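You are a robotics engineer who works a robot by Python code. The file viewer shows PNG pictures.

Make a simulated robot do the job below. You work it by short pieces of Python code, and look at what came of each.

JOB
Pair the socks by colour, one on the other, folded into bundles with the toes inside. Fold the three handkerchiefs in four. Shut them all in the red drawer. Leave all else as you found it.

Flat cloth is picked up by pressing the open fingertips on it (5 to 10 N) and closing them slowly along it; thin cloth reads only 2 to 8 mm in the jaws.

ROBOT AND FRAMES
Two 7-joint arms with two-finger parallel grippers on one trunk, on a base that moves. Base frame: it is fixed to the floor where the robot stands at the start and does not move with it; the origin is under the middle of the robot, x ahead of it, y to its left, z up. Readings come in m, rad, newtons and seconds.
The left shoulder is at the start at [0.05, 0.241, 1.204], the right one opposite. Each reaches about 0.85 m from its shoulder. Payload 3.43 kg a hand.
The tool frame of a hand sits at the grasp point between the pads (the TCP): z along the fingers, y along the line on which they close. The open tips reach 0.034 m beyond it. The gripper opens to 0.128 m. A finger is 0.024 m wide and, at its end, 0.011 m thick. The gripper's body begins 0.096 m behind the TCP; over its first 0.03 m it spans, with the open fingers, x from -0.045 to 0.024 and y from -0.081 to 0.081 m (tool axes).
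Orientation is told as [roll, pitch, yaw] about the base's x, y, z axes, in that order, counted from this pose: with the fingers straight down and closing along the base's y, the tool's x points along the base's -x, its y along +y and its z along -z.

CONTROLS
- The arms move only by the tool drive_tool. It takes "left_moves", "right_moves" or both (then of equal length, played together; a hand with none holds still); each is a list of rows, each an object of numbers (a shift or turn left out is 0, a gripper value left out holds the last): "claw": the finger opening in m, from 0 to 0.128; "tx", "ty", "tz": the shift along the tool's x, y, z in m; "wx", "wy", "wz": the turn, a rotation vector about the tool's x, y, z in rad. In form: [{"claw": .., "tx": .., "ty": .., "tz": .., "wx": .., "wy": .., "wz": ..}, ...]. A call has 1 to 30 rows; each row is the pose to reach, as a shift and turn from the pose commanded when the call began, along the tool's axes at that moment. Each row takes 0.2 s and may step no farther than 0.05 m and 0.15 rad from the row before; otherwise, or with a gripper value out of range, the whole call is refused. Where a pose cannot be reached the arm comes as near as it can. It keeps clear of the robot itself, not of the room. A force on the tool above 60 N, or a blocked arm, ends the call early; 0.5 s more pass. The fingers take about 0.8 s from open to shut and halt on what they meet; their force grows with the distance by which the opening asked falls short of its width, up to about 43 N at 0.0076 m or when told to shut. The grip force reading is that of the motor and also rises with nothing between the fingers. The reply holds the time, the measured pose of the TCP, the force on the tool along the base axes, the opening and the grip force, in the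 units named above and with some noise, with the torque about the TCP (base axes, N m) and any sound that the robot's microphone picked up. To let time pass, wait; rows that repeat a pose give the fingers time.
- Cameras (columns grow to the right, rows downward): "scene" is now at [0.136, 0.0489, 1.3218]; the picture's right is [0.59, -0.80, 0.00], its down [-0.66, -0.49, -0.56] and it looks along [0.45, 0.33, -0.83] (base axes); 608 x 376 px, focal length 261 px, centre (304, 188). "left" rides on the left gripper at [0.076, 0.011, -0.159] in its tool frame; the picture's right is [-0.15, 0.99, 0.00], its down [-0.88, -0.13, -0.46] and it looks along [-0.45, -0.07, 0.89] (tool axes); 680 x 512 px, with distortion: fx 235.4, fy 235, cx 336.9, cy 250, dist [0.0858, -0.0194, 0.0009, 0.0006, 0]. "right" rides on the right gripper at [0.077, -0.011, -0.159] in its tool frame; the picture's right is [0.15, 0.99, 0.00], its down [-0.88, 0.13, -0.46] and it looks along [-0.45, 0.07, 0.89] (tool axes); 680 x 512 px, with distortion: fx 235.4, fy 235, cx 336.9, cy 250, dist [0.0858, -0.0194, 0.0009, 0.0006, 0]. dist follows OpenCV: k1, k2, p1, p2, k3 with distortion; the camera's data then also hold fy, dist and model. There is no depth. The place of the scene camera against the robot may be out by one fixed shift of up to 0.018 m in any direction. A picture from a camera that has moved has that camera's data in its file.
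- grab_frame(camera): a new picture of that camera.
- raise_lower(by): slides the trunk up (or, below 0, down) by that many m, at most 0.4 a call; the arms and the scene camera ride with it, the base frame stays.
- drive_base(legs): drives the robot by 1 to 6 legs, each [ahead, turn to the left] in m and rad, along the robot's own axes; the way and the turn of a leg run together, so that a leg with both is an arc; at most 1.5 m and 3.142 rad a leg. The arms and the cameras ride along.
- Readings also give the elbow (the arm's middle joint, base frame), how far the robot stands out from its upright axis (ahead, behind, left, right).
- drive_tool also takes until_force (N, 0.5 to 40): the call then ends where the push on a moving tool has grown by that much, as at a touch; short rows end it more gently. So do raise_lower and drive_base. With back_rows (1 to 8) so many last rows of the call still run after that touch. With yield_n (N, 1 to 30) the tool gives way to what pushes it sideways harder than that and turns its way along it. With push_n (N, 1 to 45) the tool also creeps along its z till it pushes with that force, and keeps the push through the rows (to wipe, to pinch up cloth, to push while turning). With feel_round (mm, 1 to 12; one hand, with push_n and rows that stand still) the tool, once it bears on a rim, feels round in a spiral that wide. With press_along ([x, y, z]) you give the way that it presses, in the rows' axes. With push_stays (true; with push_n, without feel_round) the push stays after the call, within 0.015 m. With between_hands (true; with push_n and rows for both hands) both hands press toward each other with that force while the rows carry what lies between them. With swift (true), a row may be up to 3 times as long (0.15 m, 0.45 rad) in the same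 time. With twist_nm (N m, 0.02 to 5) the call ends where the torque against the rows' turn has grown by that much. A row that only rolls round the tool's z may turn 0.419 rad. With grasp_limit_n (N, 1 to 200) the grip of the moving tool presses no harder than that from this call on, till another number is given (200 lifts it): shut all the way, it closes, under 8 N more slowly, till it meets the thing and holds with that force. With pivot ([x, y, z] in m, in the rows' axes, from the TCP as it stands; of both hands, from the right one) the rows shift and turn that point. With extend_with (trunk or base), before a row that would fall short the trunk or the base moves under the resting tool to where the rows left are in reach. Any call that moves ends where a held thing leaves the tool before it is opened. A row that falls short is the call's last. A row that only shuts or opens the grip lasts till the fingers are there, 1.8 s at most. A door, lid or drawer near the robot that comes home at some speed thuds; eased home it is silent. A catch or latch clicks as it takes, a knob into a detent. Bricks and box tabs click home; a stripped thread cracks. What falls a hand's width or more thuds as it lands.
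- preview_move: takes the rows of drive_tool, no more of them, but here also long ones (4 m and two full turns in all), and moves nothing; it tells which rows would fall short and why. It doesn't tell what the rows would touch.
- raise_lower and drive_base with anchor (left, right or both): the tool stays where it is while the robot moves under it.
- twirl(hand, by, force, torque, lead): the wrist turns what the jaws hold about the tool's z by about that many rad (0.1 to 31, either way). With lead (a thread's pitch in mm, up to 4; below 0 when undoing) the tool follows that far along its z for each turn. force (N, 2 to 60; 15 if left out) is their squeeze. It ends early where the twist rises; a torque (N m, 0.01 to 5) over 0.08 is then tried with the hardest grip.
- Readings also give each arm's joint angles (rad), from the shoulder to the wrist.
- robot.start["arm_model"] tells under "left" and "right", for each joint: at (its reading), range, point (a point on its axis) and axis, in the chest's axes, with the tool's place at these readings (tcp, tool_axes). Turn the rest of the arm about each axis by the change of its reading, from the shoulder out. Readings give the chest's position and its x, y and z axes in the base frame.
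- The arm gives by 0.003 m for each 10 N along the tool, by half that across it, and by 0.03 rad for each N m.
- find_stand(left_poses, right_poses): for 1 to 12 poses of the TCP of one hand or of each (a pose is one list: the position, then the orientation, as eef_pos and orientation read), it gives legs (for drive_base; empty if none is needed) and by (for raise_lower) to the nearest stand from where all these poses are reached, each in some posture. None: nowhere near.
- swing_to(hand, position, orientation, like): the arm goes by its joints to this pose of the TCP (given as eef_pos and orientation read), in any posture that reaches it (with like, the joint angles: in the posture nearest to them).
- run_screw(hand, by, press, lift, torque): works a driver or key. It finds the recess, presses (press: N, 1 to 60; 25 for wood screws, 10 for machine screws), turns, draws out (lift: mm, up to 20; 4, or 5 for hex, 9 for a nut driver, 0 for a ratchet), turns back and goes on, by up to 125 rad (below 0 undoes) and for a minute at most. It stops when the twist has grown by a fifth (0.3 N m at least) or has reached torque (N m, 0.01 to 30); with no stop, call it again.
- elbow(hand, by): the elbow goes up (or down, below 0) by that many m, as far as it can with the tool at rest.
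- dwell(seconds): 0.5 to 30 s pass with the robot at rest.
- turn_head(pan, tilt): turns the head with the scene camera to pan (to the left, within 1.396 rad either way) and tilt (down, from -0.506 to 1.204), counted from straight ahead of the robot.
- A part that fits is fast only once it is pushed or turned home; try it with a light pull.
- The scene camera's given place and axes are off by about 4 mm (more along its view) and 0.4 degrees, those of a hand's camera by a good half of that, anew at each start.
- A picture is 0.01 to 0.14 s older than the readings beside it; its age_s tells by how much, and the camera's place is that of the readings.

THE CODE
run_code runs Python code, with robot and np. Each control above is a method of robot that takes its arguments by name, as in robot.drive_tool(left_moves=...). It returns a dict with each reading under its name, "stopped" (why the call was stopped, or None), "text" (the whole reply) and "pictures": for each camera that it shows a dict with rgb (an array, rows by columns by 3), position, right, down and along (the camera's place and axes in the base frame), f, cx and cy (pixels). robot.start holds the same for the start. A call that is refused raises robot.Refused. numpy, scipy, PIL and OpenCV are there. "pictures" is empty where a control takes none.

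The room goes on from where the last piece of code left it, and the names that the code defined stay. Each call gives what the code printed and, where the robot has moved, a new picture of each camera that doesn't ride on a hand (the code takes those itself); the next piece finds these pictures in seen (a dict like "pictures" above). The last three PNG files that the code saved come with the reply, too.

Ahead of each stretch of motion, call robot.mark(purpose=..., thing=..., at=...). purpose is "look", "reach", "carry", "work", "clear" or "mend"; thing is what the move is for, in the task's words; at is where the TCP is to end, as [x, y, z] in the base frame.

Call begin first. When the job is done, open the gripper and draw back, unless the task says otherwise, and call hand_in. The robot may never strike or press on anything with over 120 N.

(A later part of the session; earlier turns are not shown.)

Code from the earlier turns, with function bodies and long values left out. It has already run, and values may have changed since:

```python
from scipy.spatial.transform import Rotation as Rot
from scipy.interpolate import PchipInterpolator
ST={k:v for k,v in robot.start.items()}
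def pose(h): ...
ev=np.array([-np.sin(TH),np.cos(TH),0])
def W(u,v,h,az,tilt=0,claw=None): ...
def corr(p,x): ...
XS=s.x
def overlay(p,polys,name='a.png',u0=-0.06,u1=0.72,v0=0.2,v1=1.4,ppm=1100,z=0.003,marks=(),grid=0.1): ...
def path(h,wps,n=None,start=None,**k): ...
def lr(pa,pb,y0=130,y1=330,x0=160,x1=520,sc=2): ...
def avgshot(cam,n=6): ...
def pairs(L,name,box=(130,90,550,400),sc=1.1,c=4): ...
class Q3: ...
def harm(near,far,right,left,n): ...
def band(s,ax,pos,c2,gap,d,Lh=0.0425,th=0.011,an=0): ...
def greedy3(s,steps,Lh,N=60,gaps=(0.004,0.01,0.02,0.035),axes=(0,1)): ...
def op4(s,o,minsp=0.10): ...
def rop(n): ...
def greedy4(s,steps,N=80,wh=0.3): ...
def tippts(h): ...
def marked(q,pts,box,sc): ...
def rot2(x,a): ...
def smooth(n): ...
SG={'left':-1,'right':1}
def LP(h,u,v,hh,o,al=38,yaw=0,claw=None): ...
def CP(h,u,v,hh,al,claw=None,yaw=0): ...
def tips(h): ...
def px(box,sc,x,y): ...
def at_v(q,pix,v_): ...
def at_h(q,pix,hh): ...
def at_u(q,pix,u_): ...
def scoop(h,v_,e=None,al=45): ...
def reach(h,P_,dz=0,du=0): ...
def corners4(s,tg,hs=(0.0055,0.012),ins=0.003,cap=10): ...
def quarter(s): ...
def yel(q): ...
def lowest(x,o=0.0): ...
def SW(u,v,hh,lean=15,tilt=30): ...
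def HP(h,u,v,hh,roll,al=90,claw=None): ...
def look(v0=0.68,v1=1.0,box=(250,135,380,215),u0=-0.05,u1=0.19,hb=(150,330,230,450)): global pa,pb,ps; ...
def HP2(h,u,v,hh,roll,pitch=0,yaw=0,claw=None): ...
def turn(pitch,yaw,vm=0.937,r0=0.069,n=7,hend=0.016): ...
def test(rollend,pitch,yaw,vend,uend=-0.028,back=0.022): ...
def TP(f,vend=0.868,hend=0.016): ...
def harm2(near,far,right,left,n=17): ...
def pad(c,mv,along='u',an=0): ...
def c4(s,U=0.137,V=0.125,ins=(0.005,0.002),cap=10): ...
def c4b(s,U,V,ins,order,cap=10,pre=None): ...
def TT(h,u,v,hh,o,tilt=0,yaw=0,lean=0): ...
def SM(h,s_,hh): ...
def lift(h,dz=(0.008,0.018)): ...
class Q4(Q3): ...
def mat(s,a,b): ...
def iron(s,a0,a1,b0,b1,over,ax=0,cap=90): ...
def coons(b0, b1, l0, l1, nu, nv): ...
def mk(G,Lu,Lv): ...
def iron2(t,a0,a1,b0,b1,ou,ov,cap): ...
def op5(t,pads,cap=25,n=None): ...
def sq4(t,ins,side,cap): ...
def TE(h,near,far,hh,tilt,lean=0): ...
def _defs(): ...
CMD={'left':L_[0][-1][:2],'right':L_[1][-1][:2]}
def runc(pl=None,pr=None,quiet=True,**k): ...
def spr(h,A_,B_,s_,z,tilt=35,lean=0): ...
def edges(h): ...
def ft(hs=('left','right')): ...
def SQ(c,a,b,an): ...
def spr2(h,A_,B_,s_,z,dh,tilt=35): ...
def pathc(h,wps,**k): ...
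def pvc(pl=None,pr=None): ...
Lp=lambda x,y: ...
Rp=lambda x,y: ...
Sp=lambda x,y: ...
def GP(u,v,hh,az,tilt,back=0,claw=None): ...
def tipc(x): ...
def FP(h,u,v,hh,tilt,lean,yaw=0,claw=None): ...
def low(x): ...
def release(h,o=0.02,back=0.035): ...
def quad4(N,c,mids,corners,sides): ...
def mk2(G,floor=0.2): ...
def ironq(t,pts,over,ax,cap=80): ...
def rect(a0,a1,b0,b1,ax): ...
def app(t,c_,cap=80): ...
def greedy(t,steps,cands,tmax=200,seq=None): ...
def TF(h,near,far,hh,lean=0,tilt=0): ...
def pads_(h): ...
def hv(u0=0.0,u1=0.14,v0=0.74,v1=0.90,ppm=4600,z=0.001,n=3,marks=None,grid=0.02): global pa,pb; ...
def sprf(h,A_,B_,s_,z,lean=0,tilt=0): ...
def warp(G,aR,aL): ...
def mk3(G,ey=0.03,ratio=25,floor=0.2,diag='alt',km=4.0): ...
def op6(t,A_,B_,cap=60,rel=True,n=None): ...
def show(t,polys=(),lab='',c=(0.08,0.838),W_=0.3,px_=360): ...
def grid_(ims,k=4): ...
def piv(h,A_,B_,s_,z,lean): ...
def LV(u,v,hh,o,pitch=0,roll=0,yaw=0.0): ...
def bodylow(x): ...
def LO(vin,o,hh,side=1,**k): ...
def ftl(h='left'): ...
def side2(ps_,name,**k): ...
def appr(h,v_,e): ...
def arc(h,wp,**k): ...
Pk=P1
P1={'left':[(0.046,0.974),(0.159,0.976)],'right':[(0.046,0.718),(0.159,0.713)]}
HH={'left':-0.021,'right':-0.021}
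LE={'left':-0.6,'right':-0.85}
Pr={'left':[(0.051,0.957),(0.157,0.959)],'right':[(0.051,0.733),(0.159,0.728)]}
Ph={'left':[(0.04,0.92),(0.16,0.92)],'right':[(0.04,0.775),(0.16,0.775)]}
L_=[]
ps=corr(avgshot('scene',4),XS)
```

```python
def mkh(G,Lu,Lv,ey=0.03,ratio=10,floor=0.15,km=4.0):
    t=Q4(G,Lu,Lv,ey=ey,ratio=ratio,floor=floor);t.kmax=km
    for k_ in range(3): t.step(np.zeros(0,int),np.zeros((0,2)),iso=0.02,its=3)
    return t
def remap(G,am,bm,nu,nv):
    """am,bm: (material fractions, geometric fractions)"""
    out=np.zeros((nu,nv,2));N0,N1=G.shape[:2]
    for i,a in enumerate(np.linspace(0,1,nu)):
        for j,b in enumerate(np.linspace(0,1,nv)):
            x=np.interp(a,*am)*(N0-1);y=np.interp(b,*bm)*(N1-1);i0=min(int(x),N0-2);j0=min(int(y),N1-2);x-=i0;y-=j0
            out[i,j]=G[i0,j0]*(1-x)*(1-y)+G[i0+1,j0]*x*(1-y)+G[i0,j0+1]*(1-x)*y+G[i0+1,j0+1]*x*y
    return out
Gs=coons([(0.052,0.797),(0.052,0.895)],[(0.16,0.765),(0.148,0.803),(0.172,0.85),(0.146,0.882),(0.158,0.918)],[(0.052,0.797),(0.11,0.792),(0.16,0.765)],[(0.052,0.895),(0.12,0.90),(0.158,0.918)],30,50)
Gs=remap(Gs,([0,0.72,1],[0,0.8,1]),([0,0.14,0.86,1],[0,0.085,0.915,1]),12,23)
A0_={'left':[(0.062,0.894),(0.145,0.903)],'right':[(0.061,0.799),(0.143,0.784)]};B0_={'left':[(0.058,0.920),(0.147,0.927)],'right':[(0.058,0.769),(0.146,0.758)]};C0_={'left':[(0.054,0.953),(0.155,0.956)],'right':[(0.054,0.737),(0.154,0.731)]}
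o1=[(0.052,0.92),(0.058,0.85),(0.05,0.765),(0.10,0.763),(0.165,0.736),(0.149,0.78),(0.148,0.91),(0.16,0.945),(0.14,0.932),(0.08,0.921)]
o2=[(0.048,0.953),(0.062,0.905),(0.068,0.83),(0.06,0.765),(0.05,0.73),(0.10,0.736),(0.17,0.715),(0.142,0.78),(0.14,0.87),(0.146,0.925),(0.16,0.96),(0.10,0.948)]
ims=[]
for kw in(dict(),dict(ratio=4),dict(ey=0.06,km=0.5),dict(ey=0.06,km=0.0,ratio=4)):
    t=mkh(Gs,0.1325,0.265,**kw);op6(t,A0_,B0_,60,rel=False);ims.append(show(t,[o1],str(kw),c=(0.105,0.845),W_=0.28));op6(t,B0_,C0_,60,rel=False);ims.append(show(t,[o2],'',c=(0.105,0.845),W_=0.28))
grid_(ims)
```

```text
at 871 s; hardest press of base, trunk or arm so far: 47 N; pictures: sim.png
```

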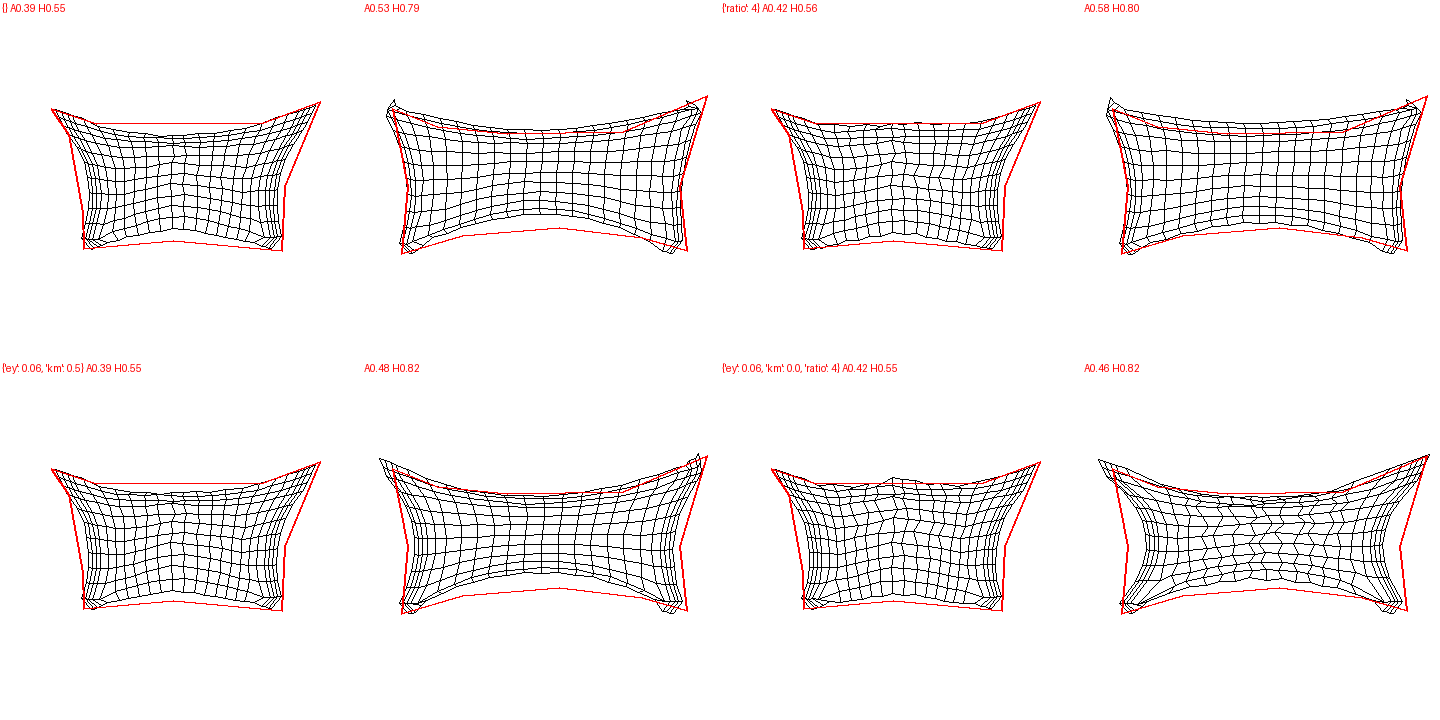

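```python
KW=dict(ratio=5,ey=0.04,km=1.5)
Gs=coons([(0.047,0.736),(0.064,0.785),(0.067,0.83),(0.061,0.895),(0.046,0.955)],[(0.161,0.735),(0.14,0.785),(0.134,0.84),(0.138,0.915),(0.162,0.962)],[(0.047,0.736),(0.10,0.755),(0.135,0.752),(0.161,0.735)],[(0.046,0.955),(0.09,0.947),(0.135,0.948),(0.162,0.962)],30,50)
S2=mkh(remap(Gs,([0,0.72,1],[0,0.78,1]),([0,0.14,0.86,1],[0,0.08,0.93,1]),12,23),0.1325,0.265,**KW)
def halfq(t):
    G=t.G();c=mat(t,0.5,0.5)[1];A_=G[:,:12].copy();B_=G[:,:10:-1].copy();B_[...,1]=2*c-B_[...,1];return mkh((A_+B_)/2,0.1325,0.1325,**KW)
def edgepads(t,b0,b1,a0=0.08,a1=0.88): return {'right':[mat(t,a0,b0),mat(t,a1,b0)],'left':[mat(t,a0,b1),mat(t,a1,b1)]}
def cen(A_): return np.mean(A_['left']+A_['right'],0)
def doq(t,A_,U,V,cap):
    t=t.copy();op6(t,A_,SQ(cen(A_),U,V,0),cap);return t
sh=lambda t,l: show(t,[],l,c=(t.X.max(0)+t.X.min(0))/2,W_=0.28,px_=300)
ims=[sh(S2,'now')]
for b,U,dV in((0.27,0.105,0.005),(0.27,0.105,0.02),(0.33,0.105,0.01),(0.27,0.12,0.015)):
    A_=edgepads(S2,b,1-b);V=abs(A_['left'][0][1]-A_['right'][0][1])+dV;t=doq(S2,A_,U,V,45);ims.append(sh(t,'waist U%.3f V%.3f'%(U,V)))
    if dV==0.02: Sw=t
for base,nm in((S2,'direct'),(Sw,'after waist')):
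    q=halfq(base);ims.append(sh(q,nm))
    for U,V,i_ in((0.10,0.095,0.1),(0.11,0.105,0.08),(0.118,0.115,0.06),(0.125,0.122,0.05)):
        q=doq(q,edgepads(q,i_,1-i_,i_,1-i_-0.05),U,V,22);ims.append(sh(q,'4L U%.3f V%.3f'%(U,V)))
t=S2
for b0,b1 in((0.05,0.5),(0.5,0.95),(0.05,0.5),(0.27,0.73)):
    t=doq(t,edgepads(t,b0,b1),0.11,0.115,45);ims.append(sh(t,'q %.2f'%b0))
grid_(ims,5)
```

```text
at 871 s; hardest press of base, trunk or arm so far: 47 N; pictures: sim.png
```

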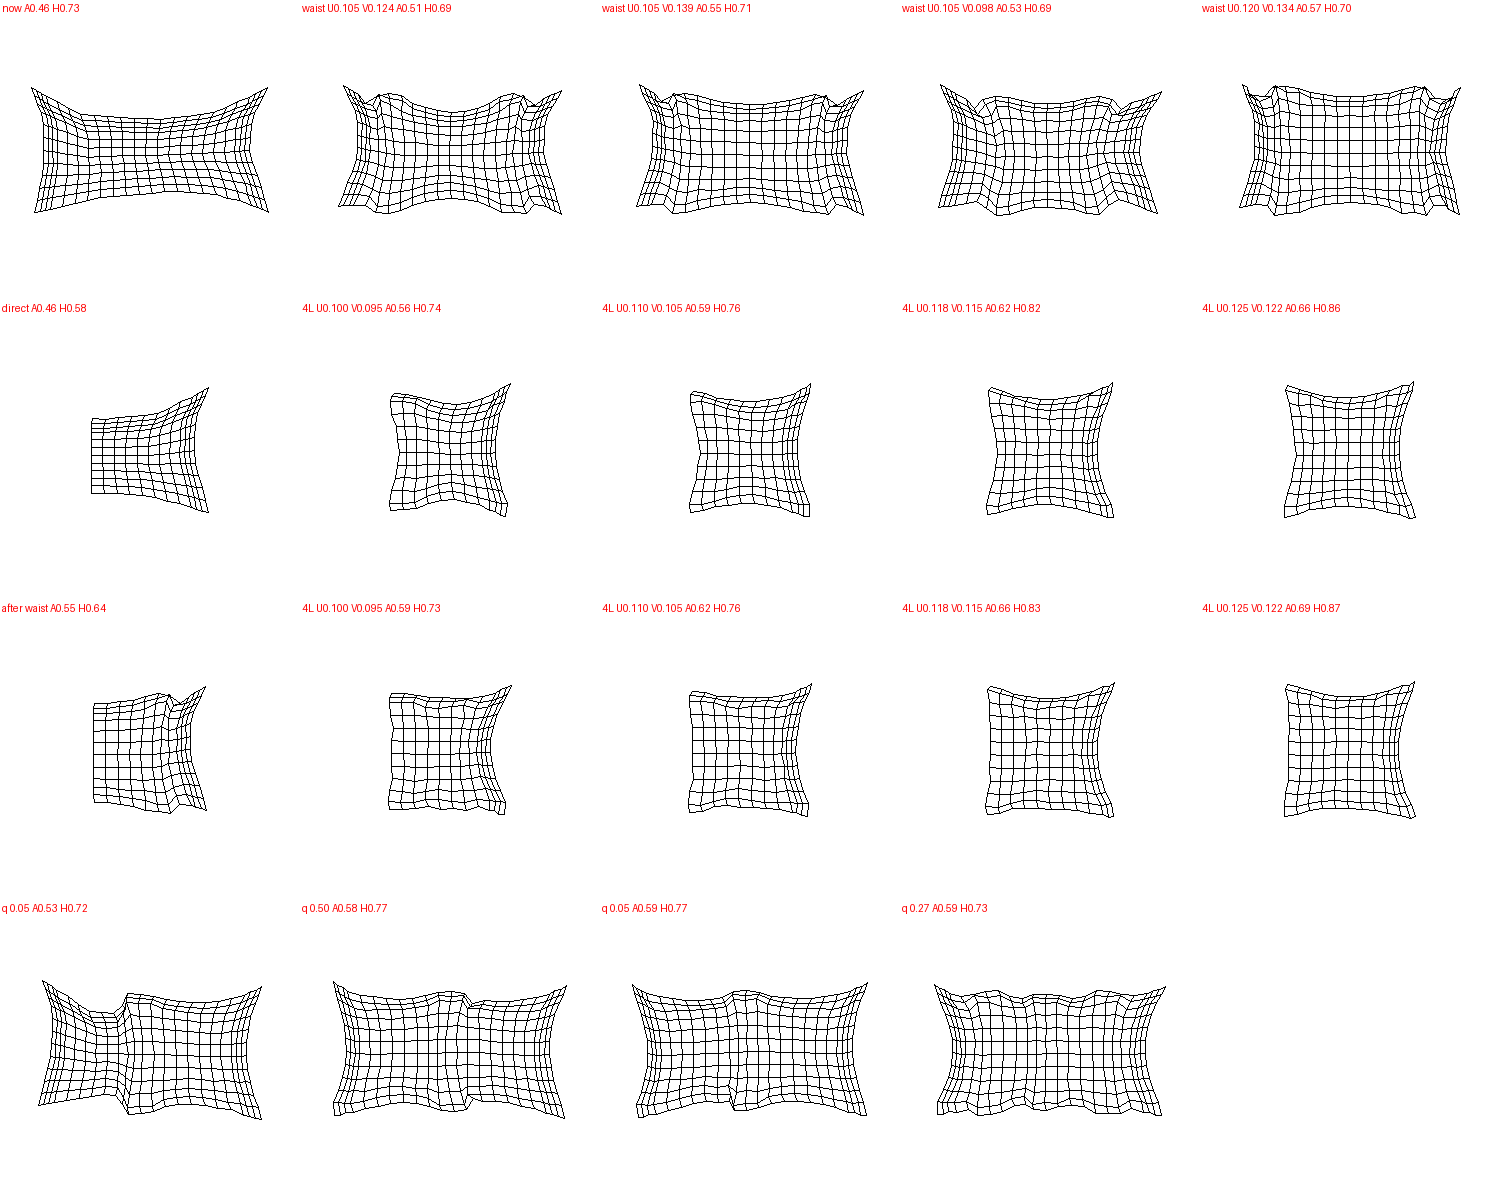

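```python
P0={'left':[(0.0665,0.900),(0.130,0.900)],'right':[(0.0705,0.790),(0.129,0.790)]}
P1={'left':[(0.048,0.915),(0.149,0.915)],'right':[(0.050,0.775),(0.150,0.775)]}
HH={'left':-0.015,'right':-0.014};LE={'left':-0.2,'right':-0.75};L_=[]
for h in('left','right'):
    x=path(h,[sprf(h,P0,P1,0,0.012,LE[h])],start=CMD[h],n=5)+[sprf(h,P0,P1,0,z,LE[h]) for z in(0.007,0.002,-0.004,-0.010,HH[h])]
    x+=[sprf(h,P0,P1,s_,HH[h],LE[h]) for s_ in(0.04,0.14,0.26,0.38,0.5,0.6,0.65)];L_.append(x)
runc(*L_);ft();hv(0.03,0.19,0.70,0.99,4400);ps=corr(avgshot('scene',4),XS);overlay(ps,[],'a.png',0.02,0.21,0.70,0.99,3400,0.002,grid=0.02)
```

```text
t 875.4 stopped None
left Fuvz [ 5.4 -7.4 26.7] M(near+) 0.90 of 1.17 lean -0.12 h 1.06 [[0.057, 0.914], [0.144, 0.914]] o 0.0767
right Fuvz [ 6.2  7.5 24.1] M(near+) 1.17 of 1.03 lean 0.00 h 0.46 [[0.06, 0.775], [0.145, 0.775]] o 0.0742
at 876 s; hardest press of base, trunk or arm so far: 47 N; pictures: scene, ab.png, a.png
```

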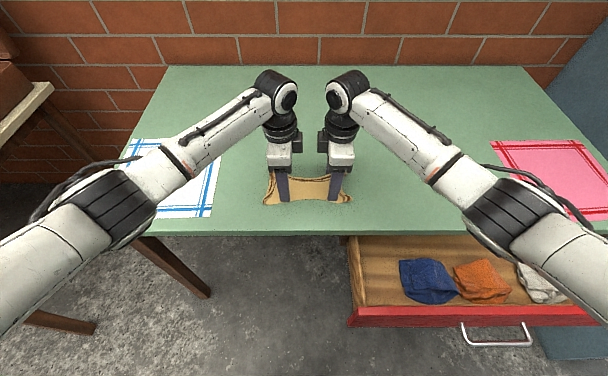

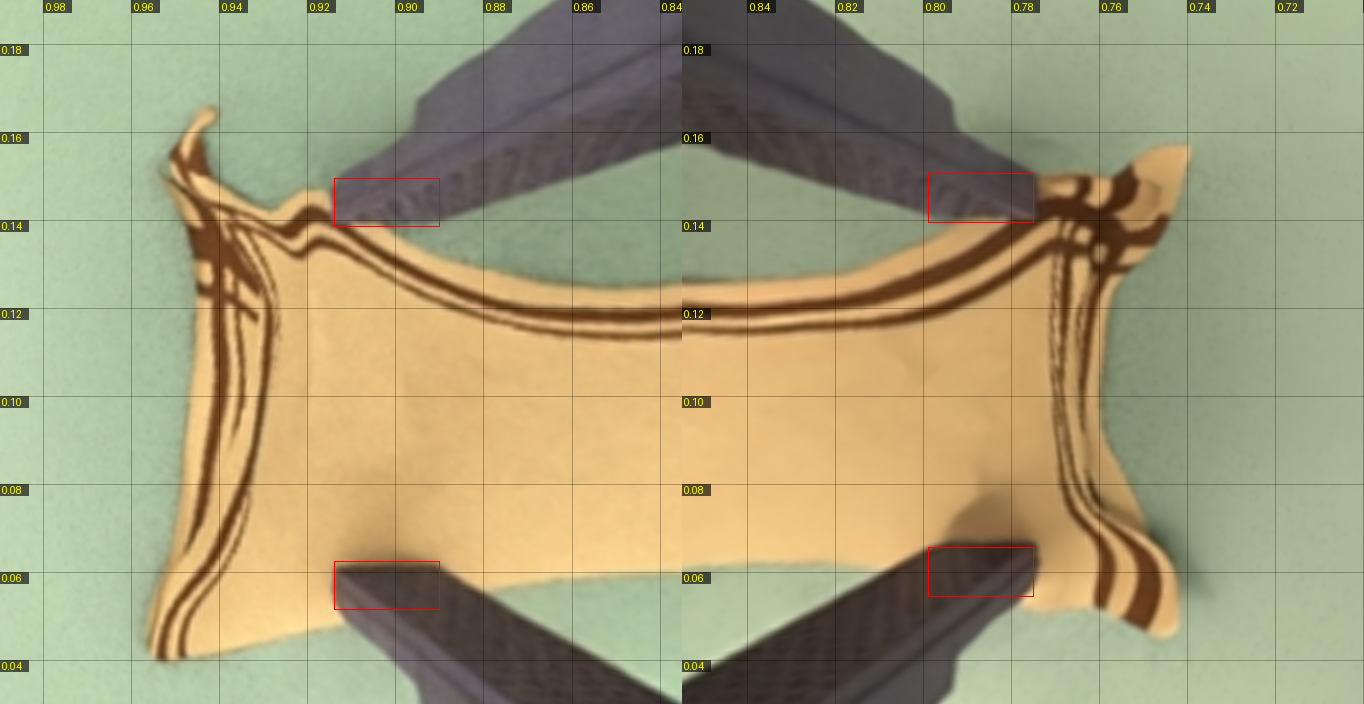

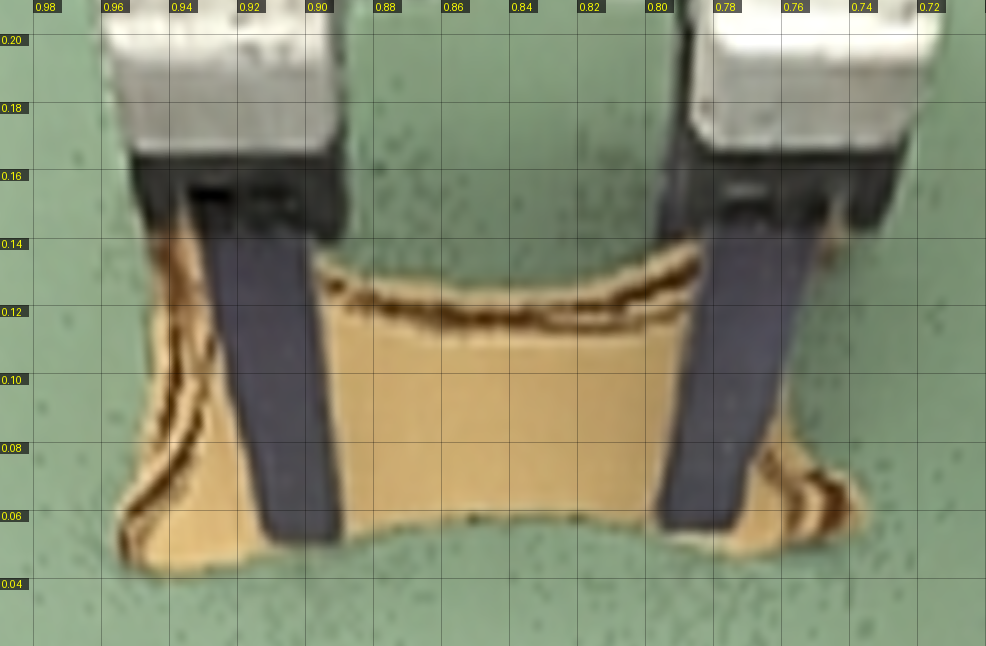

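```python
Pk={h:[tuple(x) for x in (np.array(P0[h])+(np.array(P1[h])-np.array(P0[h]))*0.65)] for h in P0}
P1={'left':[(0.053,0.919),(0.144,0.922)],'right':[(0.055,0.771),(0.145,0.768)]}
HH={'left':-0.018,'right':-0.017};LE={'left':-1.0,'right':-1.5}
L_=[[sprf(h,Pk,P1,s_,HH[h],LE[h]) for s_ in(0,0.1,0.32,0.56,0.8,1)] for h in('left','right')]
runc(*L_);ft();hv(0.03,0.19,0.70,0.99,4400)
```

```text
t 877.1 stopped None
left Fuvz [  2.  -15.1  29.1] M(near+) 0.25 of 1.32 lean -0.23 h 1.02 [[0.055, 0.918], [0.146, 0.92]] o 0.0796
right Fuvz [ 1.2 14.6 26.5] M(near+) 0.23 of 1.17 lean -0.12 h 0.32 [[0.057, 0.771], [0.146, 0.769]] o 0.0774
at 878 s; hardest press of base, trunk or arm so far: 47 N; pictures: scene, ab.png
```

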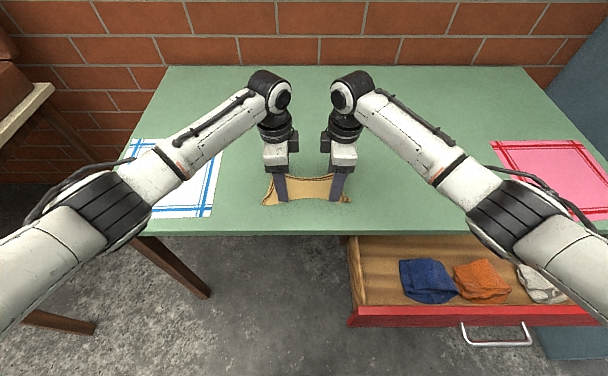

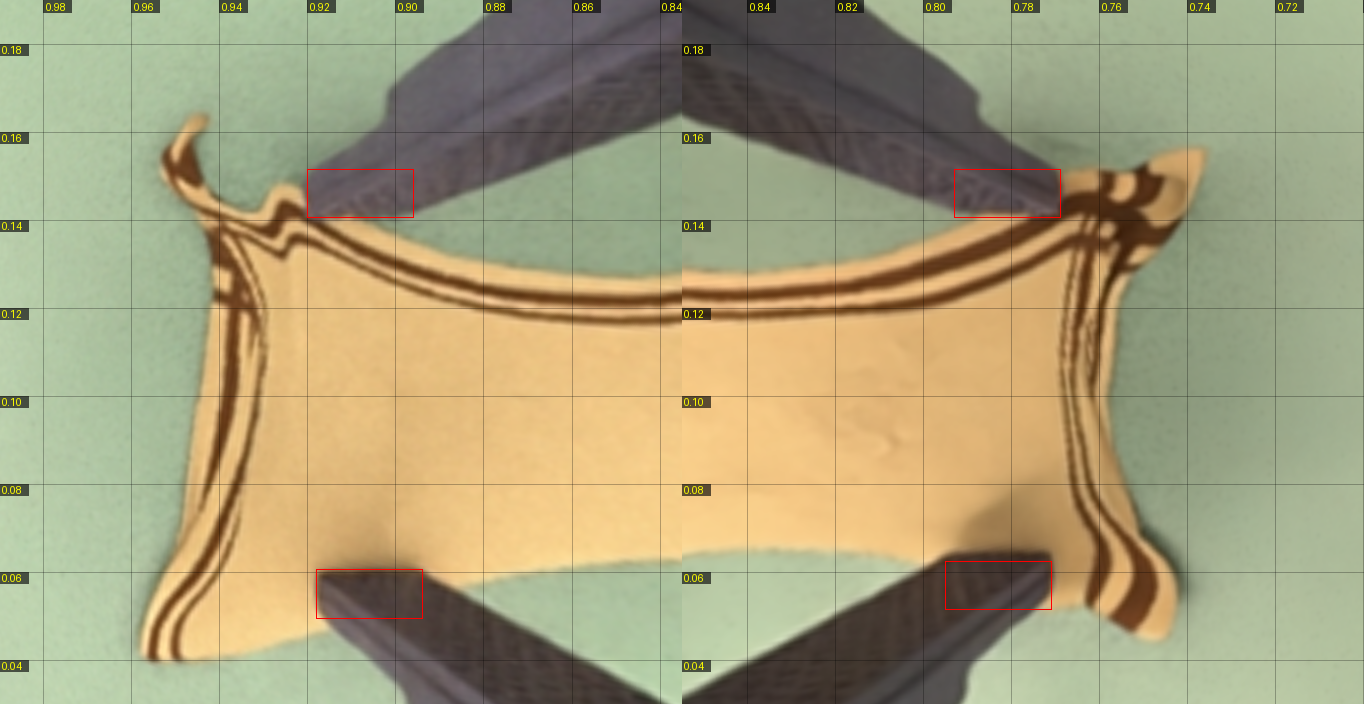

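```python
Pk=P1;P1={'left':[(0.053,0.930),(0.144,0.932)],'right':[(0.055,0.760),(0.145,0.758)]}
HH={'left':-0.020,'right':-0.019}
L_=[[sprf(h,Pk,P1,s_,HH[h],LE[h],-0.6) for s_ in(0.1,0.32,0.56,0.8,1)] for h in('left','right')]
print(np.round(L_[0][-1][0]-sprf('left',Pk,P1,1,HH['left'],LE['left'])[0],4))
```

```text
[-0.0025  0.0235  0.0001]
at 878 s; hardest press of base, trunk or arm so far: 47 N; pictures: none, as the robot has not moved
```

```python
def TF(h,near,far,hh,lean=0,tilt=0):
    """flat pads: centres at near and far"""
    near=np.array(near,float);far=np.array(far,float);d=(far-near)/np.linalg.norm(far-near);o=-SG[h]*0.012*np.array([-d[1],d[0]])*(1 if tilt>=0 else -1)
    return TE(h,near+o,far+o,hh,tilt,lean)
L_=[[sprf(h,Pk,P1,s_,HH[h],LE[h],-0.6) for s_ in(0.1,0.32,0.56,0.8,1)] for h in('left','right')]
d_=L_[0][-1][0]-sprf('left',Pk,P1,1,HH['left'],LE['left'])[0];print(np.round(d_,4));assert np.linalg.norm(d_)<0.002
runc(*L_);ft();hv(0.03,0.19,0.70,0.99,4400)
for h in('left','right'): print('tilt',np.degrees(pose(h)[1][2,0]))
```

```text
[ 0.     -0.0004  0.0001]
t 879.4 stopped None
left Fuvz [  2.9 -20.6  31.6] M(near+) 0.35 of 1.43 lean -0.23 h 0.98 [[0.054, 0.925], [0.145, 0.926]] o 0.0796
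right Fuvz [ 1.8 18.8 29. ] M(near+) 0.57 of 1.29 lean -0.12 h 0.31 [[0.057, 0.763], [0.146, 0.763]] o 0.0778
tilt -1.6040722084248515
tilt -1.4322452847305829
at 880 s; hardest press of base, trunk or arm so far: 47 N; pictures: scene, ab.png
```

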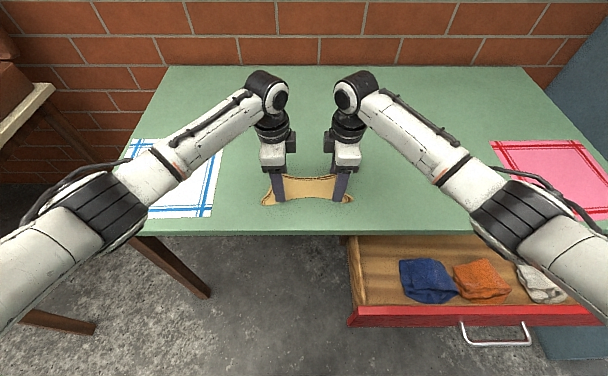

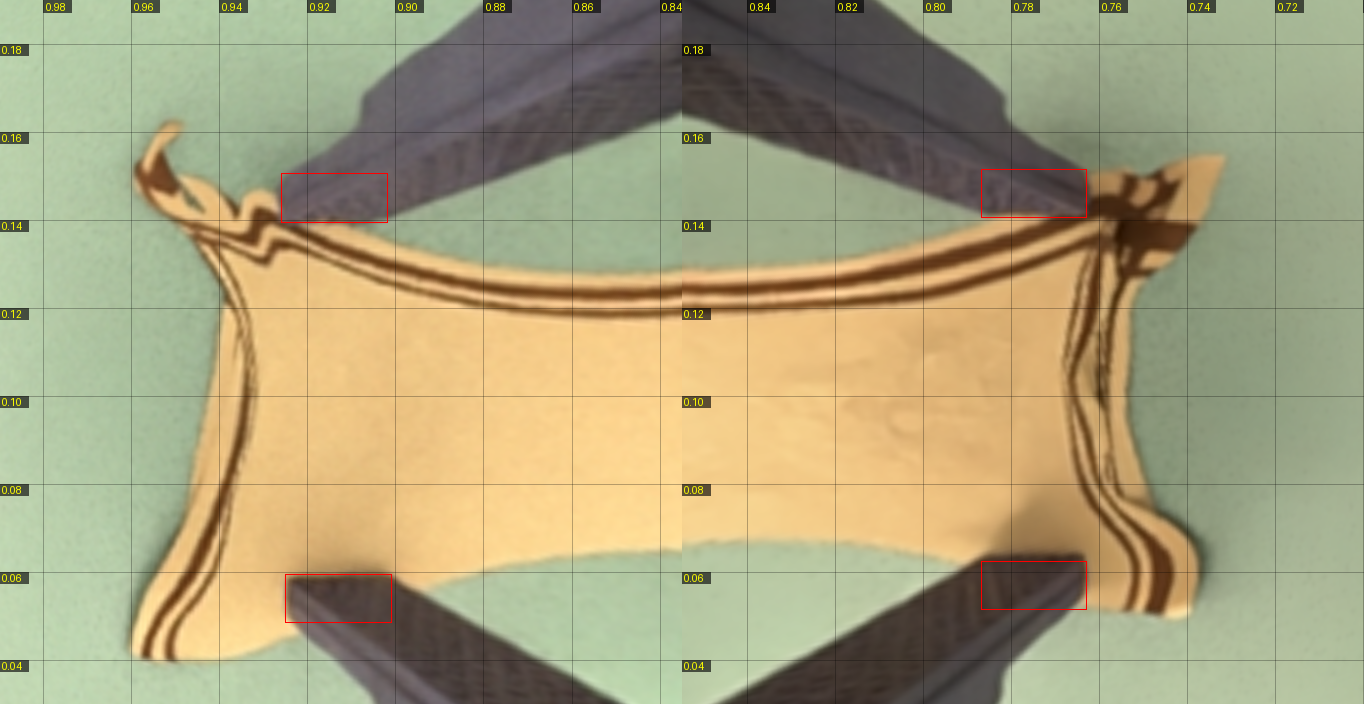

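```python
Pr={'left':[(0.056,0.906),(0.143,0.907)],'right':[(0.058,0.782),(0.144,0.782)]}
Ph={'left':[(0.04,0.93),(0.16,0.93)],'right':[(0.04,0.76),(0.16,0.76)]};L_=[]
for h in('left','right'):
    x=[sprf(h,P1,Pr,s_,z,LE[h]*k_) for s_,z,k_ in((0.25,-0.017,1),(0.55,-0.012,0.7),(0.85,-0.006,0.3),(1,-0.001,0),(1,0.007,0),(1,0.018,0))]
    x+=path(h,[TF(h,*Ph[h],0.035)],start=x[-1][:2],n=4,claw0=x[-1][2]);L_.append(x)
runc(*L_);hv(0.03,0.19,0.70,0.99,4400,marks=[]);ps=corr(avgshot('scene',4),XS);overlay(ps,[],'a.png',0.02,0.21,0.70,0.99,3400,0.002,grid=0.02)
```

```text
t 882.3 stopped None
at 883 s; hardest press of base, trunk or arm so far: 47 N; pictures: scene, ab.png, a.png
```

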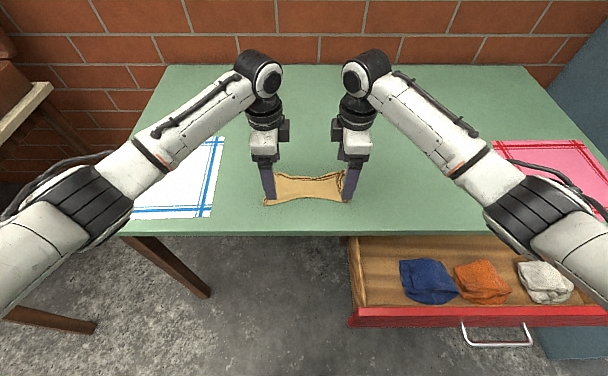

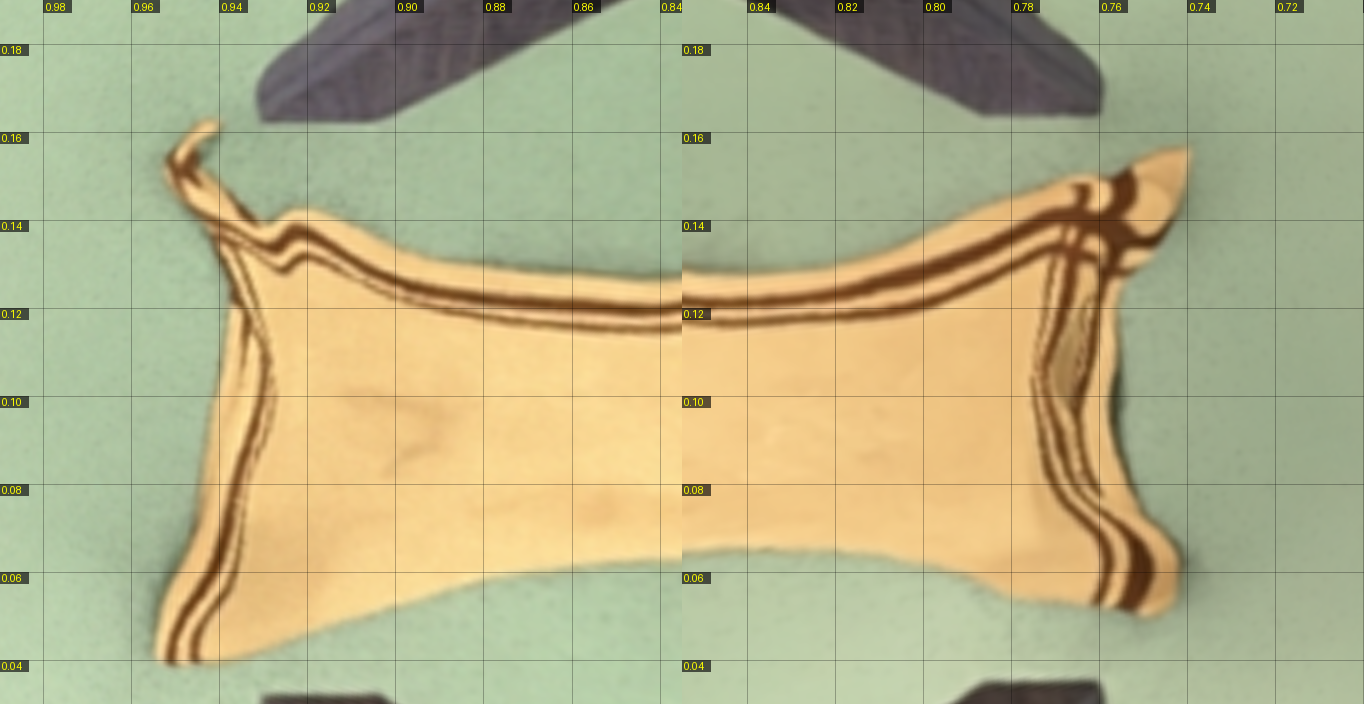

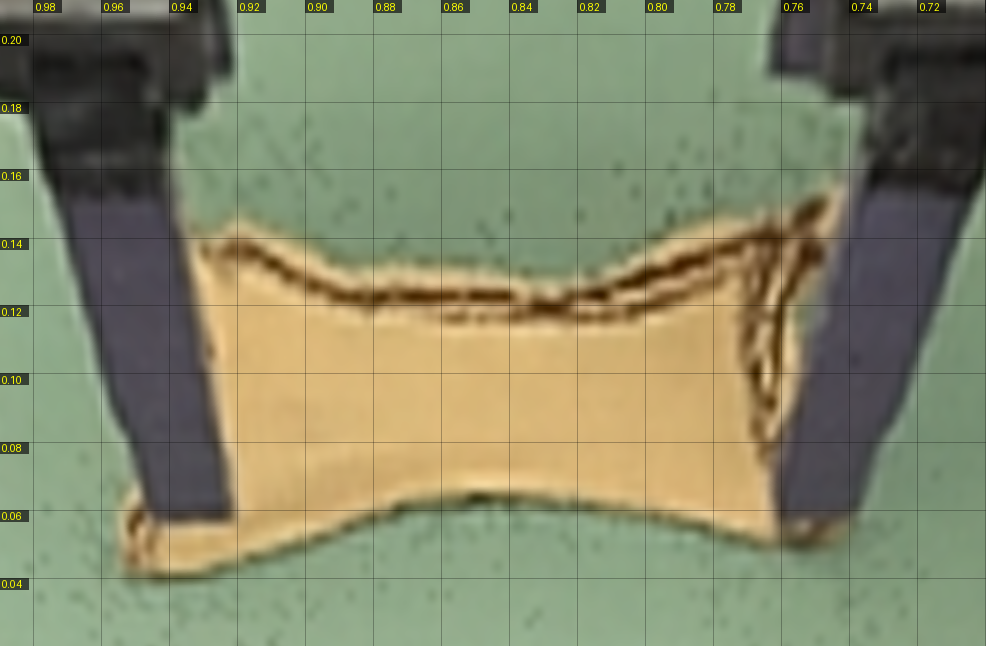

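```python
c0=np.array((0.095,0.848));c1=np.array((0.056,0.85));a0_,a1_=-180,-90
pl=path('left',[W(0.097,0.88,0.035,-140,0,0.10),W(*c0,0.014,a0_,0,0.10)],start=CMD['left'],w=0.65)+[W(*c0,z,a0_,0,0.10) for z in(0.006,0.001,-0.001)]
pr=path('right',[TT('right',0.05,0.69,0.06,0.06,10)],start=CMD['right'],n=6);pr+=[pr[-1]]*(len(pl)-6)
n=14;ss=np.cumsum(np.minimum(1,np.minimum(np.arange(1,n+1),np.arange(n,0,-1))/2));ss/=ss[-1]
cpath=PchipInterpolator([0,0.6,1],np.array([c0,(0.09,0.849),c1]))
pl2=[W(*cpath(s_),-0.001,a0_+(a1_-a0_)*s_,0,0.10) for s_ in ss]
t_=pvc(pl,pr)
if 'every row is in reach' in t_:
    robot.mark(purpose='work',thing='yellow handkerchief: turn its short end to the table edge',at=[float(x) for x in pl2[-1][0]])
    runc(pl,pr);runc(pl2);ft(['left'])
    pa=avgshot('left',3);pb=avgshot('right',3);ps=corr(avgshot('scene',4),XS);side2([pa,pb,ps],'a.png',u0=-0.07,u1=0.19,v0=0.77,v1=0.93,ppm=3200,z=0.001,grid=0.02)
```

```text
preview(18): every row is in reach
t 886.5 stopped None
t 890.0 stopped None
left Fuvz [3.2 0.1 3.9] M(near+) 0.38 of 0.22 lean 0.00 h 1.52 [[0.001, 0.862], [0.111, 0.862]] o 0.0997
at 890 s; hardest press of base, trunk or arm so far: 47 N; pictures: scene, a.png
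```

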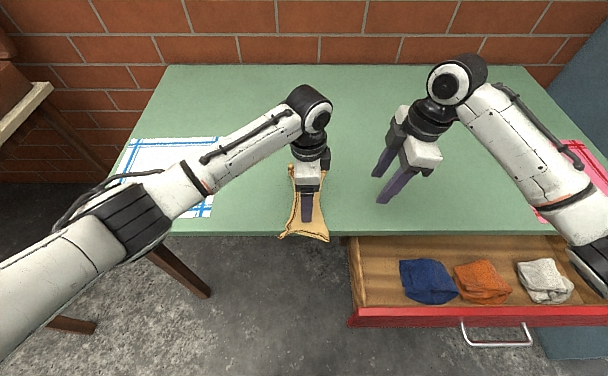

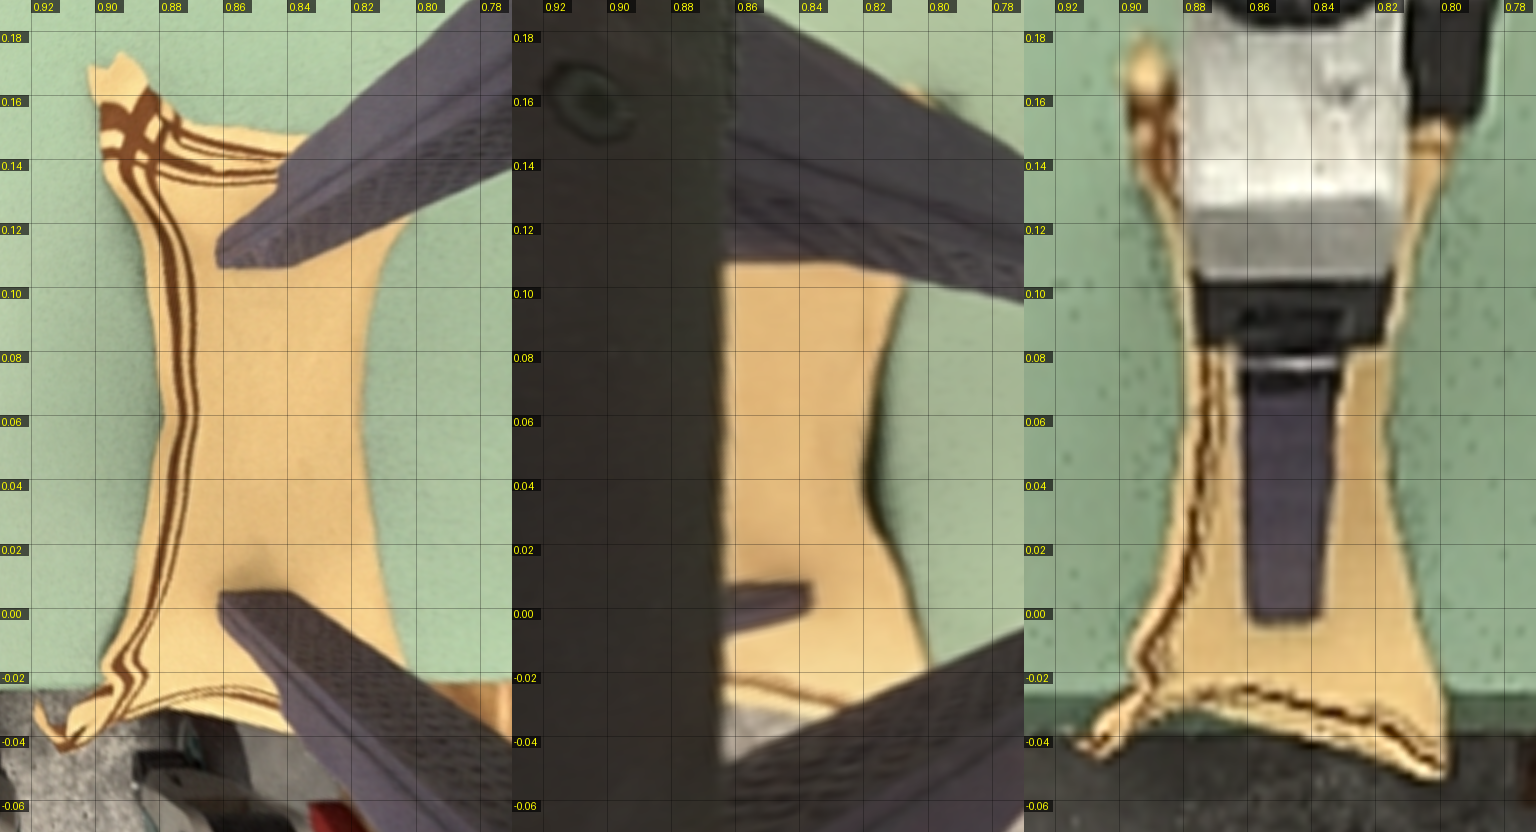

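```python
def tl(x,deg):
    tip=x[0]+x[1][:,2]*0.034;R_=x[1]@Rot.from_euler('y',-np.radians(deg)).as_matrix();return (tip-R_[:,2]*0.034,R_,x[2])
VS={'left':0.902,'right':0.807};EG={'left':-0.0260,'right':-0.0245};TI=6
y_=tl(CP('left',0,0.9,0,0),TI);print(np.round(y_[1][:,2]@ev,3))
pl=[W(*c1,z,a1_,0,0.10) for z in(0.003,0.014)]
pl+=path('left',[TT('left',0.01,0.885,0.05,0.07,3,0,18),tl(LP('left',-0.055,0.902,0.02,0.05,38),TI)]+[tl(x,TI) for x in appr('left',VS['left'],EG['left']-0.002)],start=pl[-1][:2],claw0=0.10,n=15)
pr=path('right',[TT('right',-0.01,0.745,0.055,0.06,8,0,22),tl(LP('right',-0.055,0.795,0.02,0.05,38),TI)]+[tl(x,TI) for x in appr('right',VS['right'],EG['right']-0.003)],start=CMD['right'],n=len(pl))
t_=pvc(pl,pr)
if 'every row is in reach' in t_ and len(pl)==len(pr):
    robot.mark(purpose='reach',thing='yellow handkerchief: the corners of its short end',at=[float(x) for x in scoop('left',VS['left'],EG['left'])[-1][0]])
    runc(pl,pr);pa=avgshot('left',3);pb=avgshot('right',3);lr(pa,pb,150,300,240,440,3.6)
```

```text
-0.105
preview(17): every row is in reach
t 893.9 stopped None
at 894 s; hardest press of base, trunk or arm so far: 47 N; pictures: scene, lr.png
```

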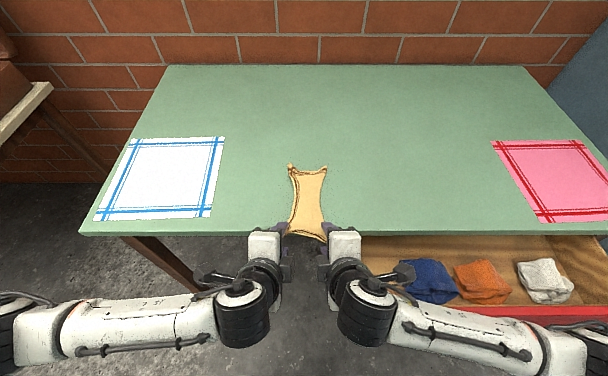

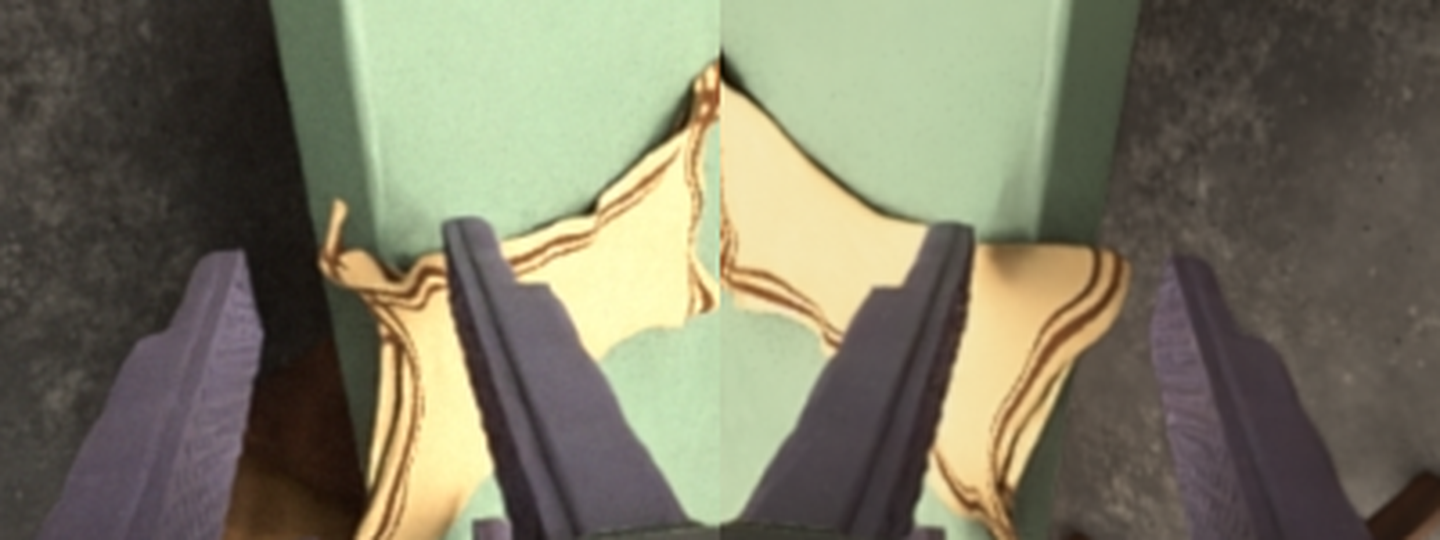

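```python
runc(*[[tl(x,TI) for x in scoop(h,VS[h],EG[h])] for h in('left','right')]);print(ST['left_opening'],ST['right_opening'])
if min(ST['left_opening'],ST['right_opening'])>0.0008:
    L_=[path(h,[tl(CP(h,u_,VS[h],h_,l_,0.0),TI) for u_,h_,l_ in((-0.038,0.03,44),(-0.036,0.055,38),(0.0,0.068,27))],start=CMD[h],n=8,claw0=0) for h in('left','right')]
    robot.mark(purpose='work',thing='yellow handkerchief: second fold',at=[float(x) for x in CP('left',0.125,0.895,0.004,0)[0]])
    runc(*L_);pa=avgshot('left',3);pb=avgshot('right',3);ps=corr(avgshot('scene',4),XS);side2([pa,pb,ps],'a.png',u0=-0.02,u1=0.19,v0=0.76,v1=0.93,ppm=3000,z=0.001,grid=0.02)
```

```text
t 896.1 stopped None
0.0018 0.0022
t 898.2 stopped None
at 898 s; hardest press of base, trunk or arm so far: 47 N; pictures: scene, a.png
```

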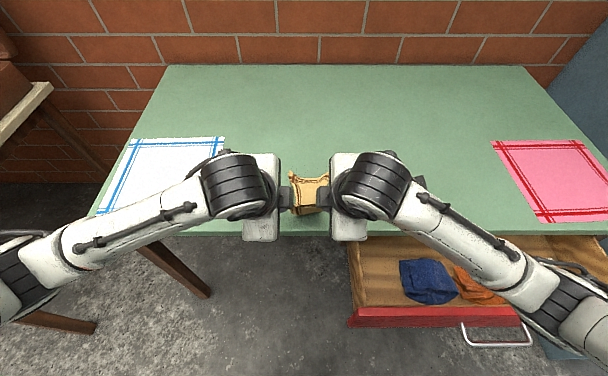

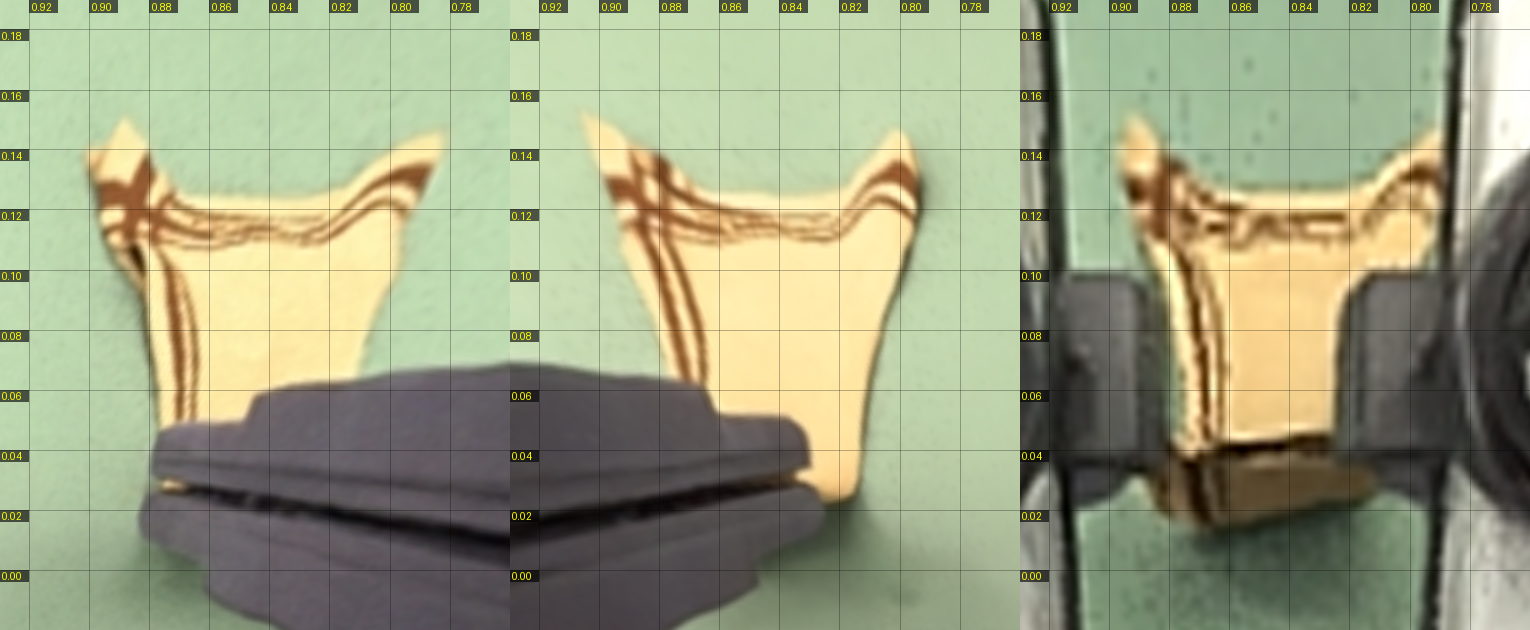

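```python
TG={'left':(0.113,0.894),'right':(0.119,0.802)}
def arc(h,wp,ti=0,**k):
    return path(h,[tl(CP(h,u_+(TG[h][0]-wp[-1][0])*s_,VS[h]+(TG[h][1]-VS[h])*s_,h_,l_,0.0),ti) for u_,h_,l_,s_ in wp],start=CMD[h],claw0=0,**k)
wp=[(0.04,0.07,18,0.3),(0.08,0.055,9,0.6),(0.106,0.034,3,0.9),(0.116,0.016,0,1)]
L_=[arc(h,wp,TI,n=10) for h in('left','right')];t_=pvc(*L_)
if 'every row is in reach' in t_:
    runc(*L_);pa=avgshot('left',3);pb=avgshot('right',3);ps=corr(avgshot('scene',4),XS);side2([pa,pb,ps],'a.png',u0=0.0,u1=0.19,v0=0.76,v1=0.93,ppm=3000,z=0.001,grid=0.02);lr(pa,pb,130,330,200,480,2.5)
```

```text
preview(10): every row is in reach
t 900.7 stopped None
at 903 s; hardest press of base, trunk or arm so far: 47 N; pictures: scene, a.png, lr.png
```

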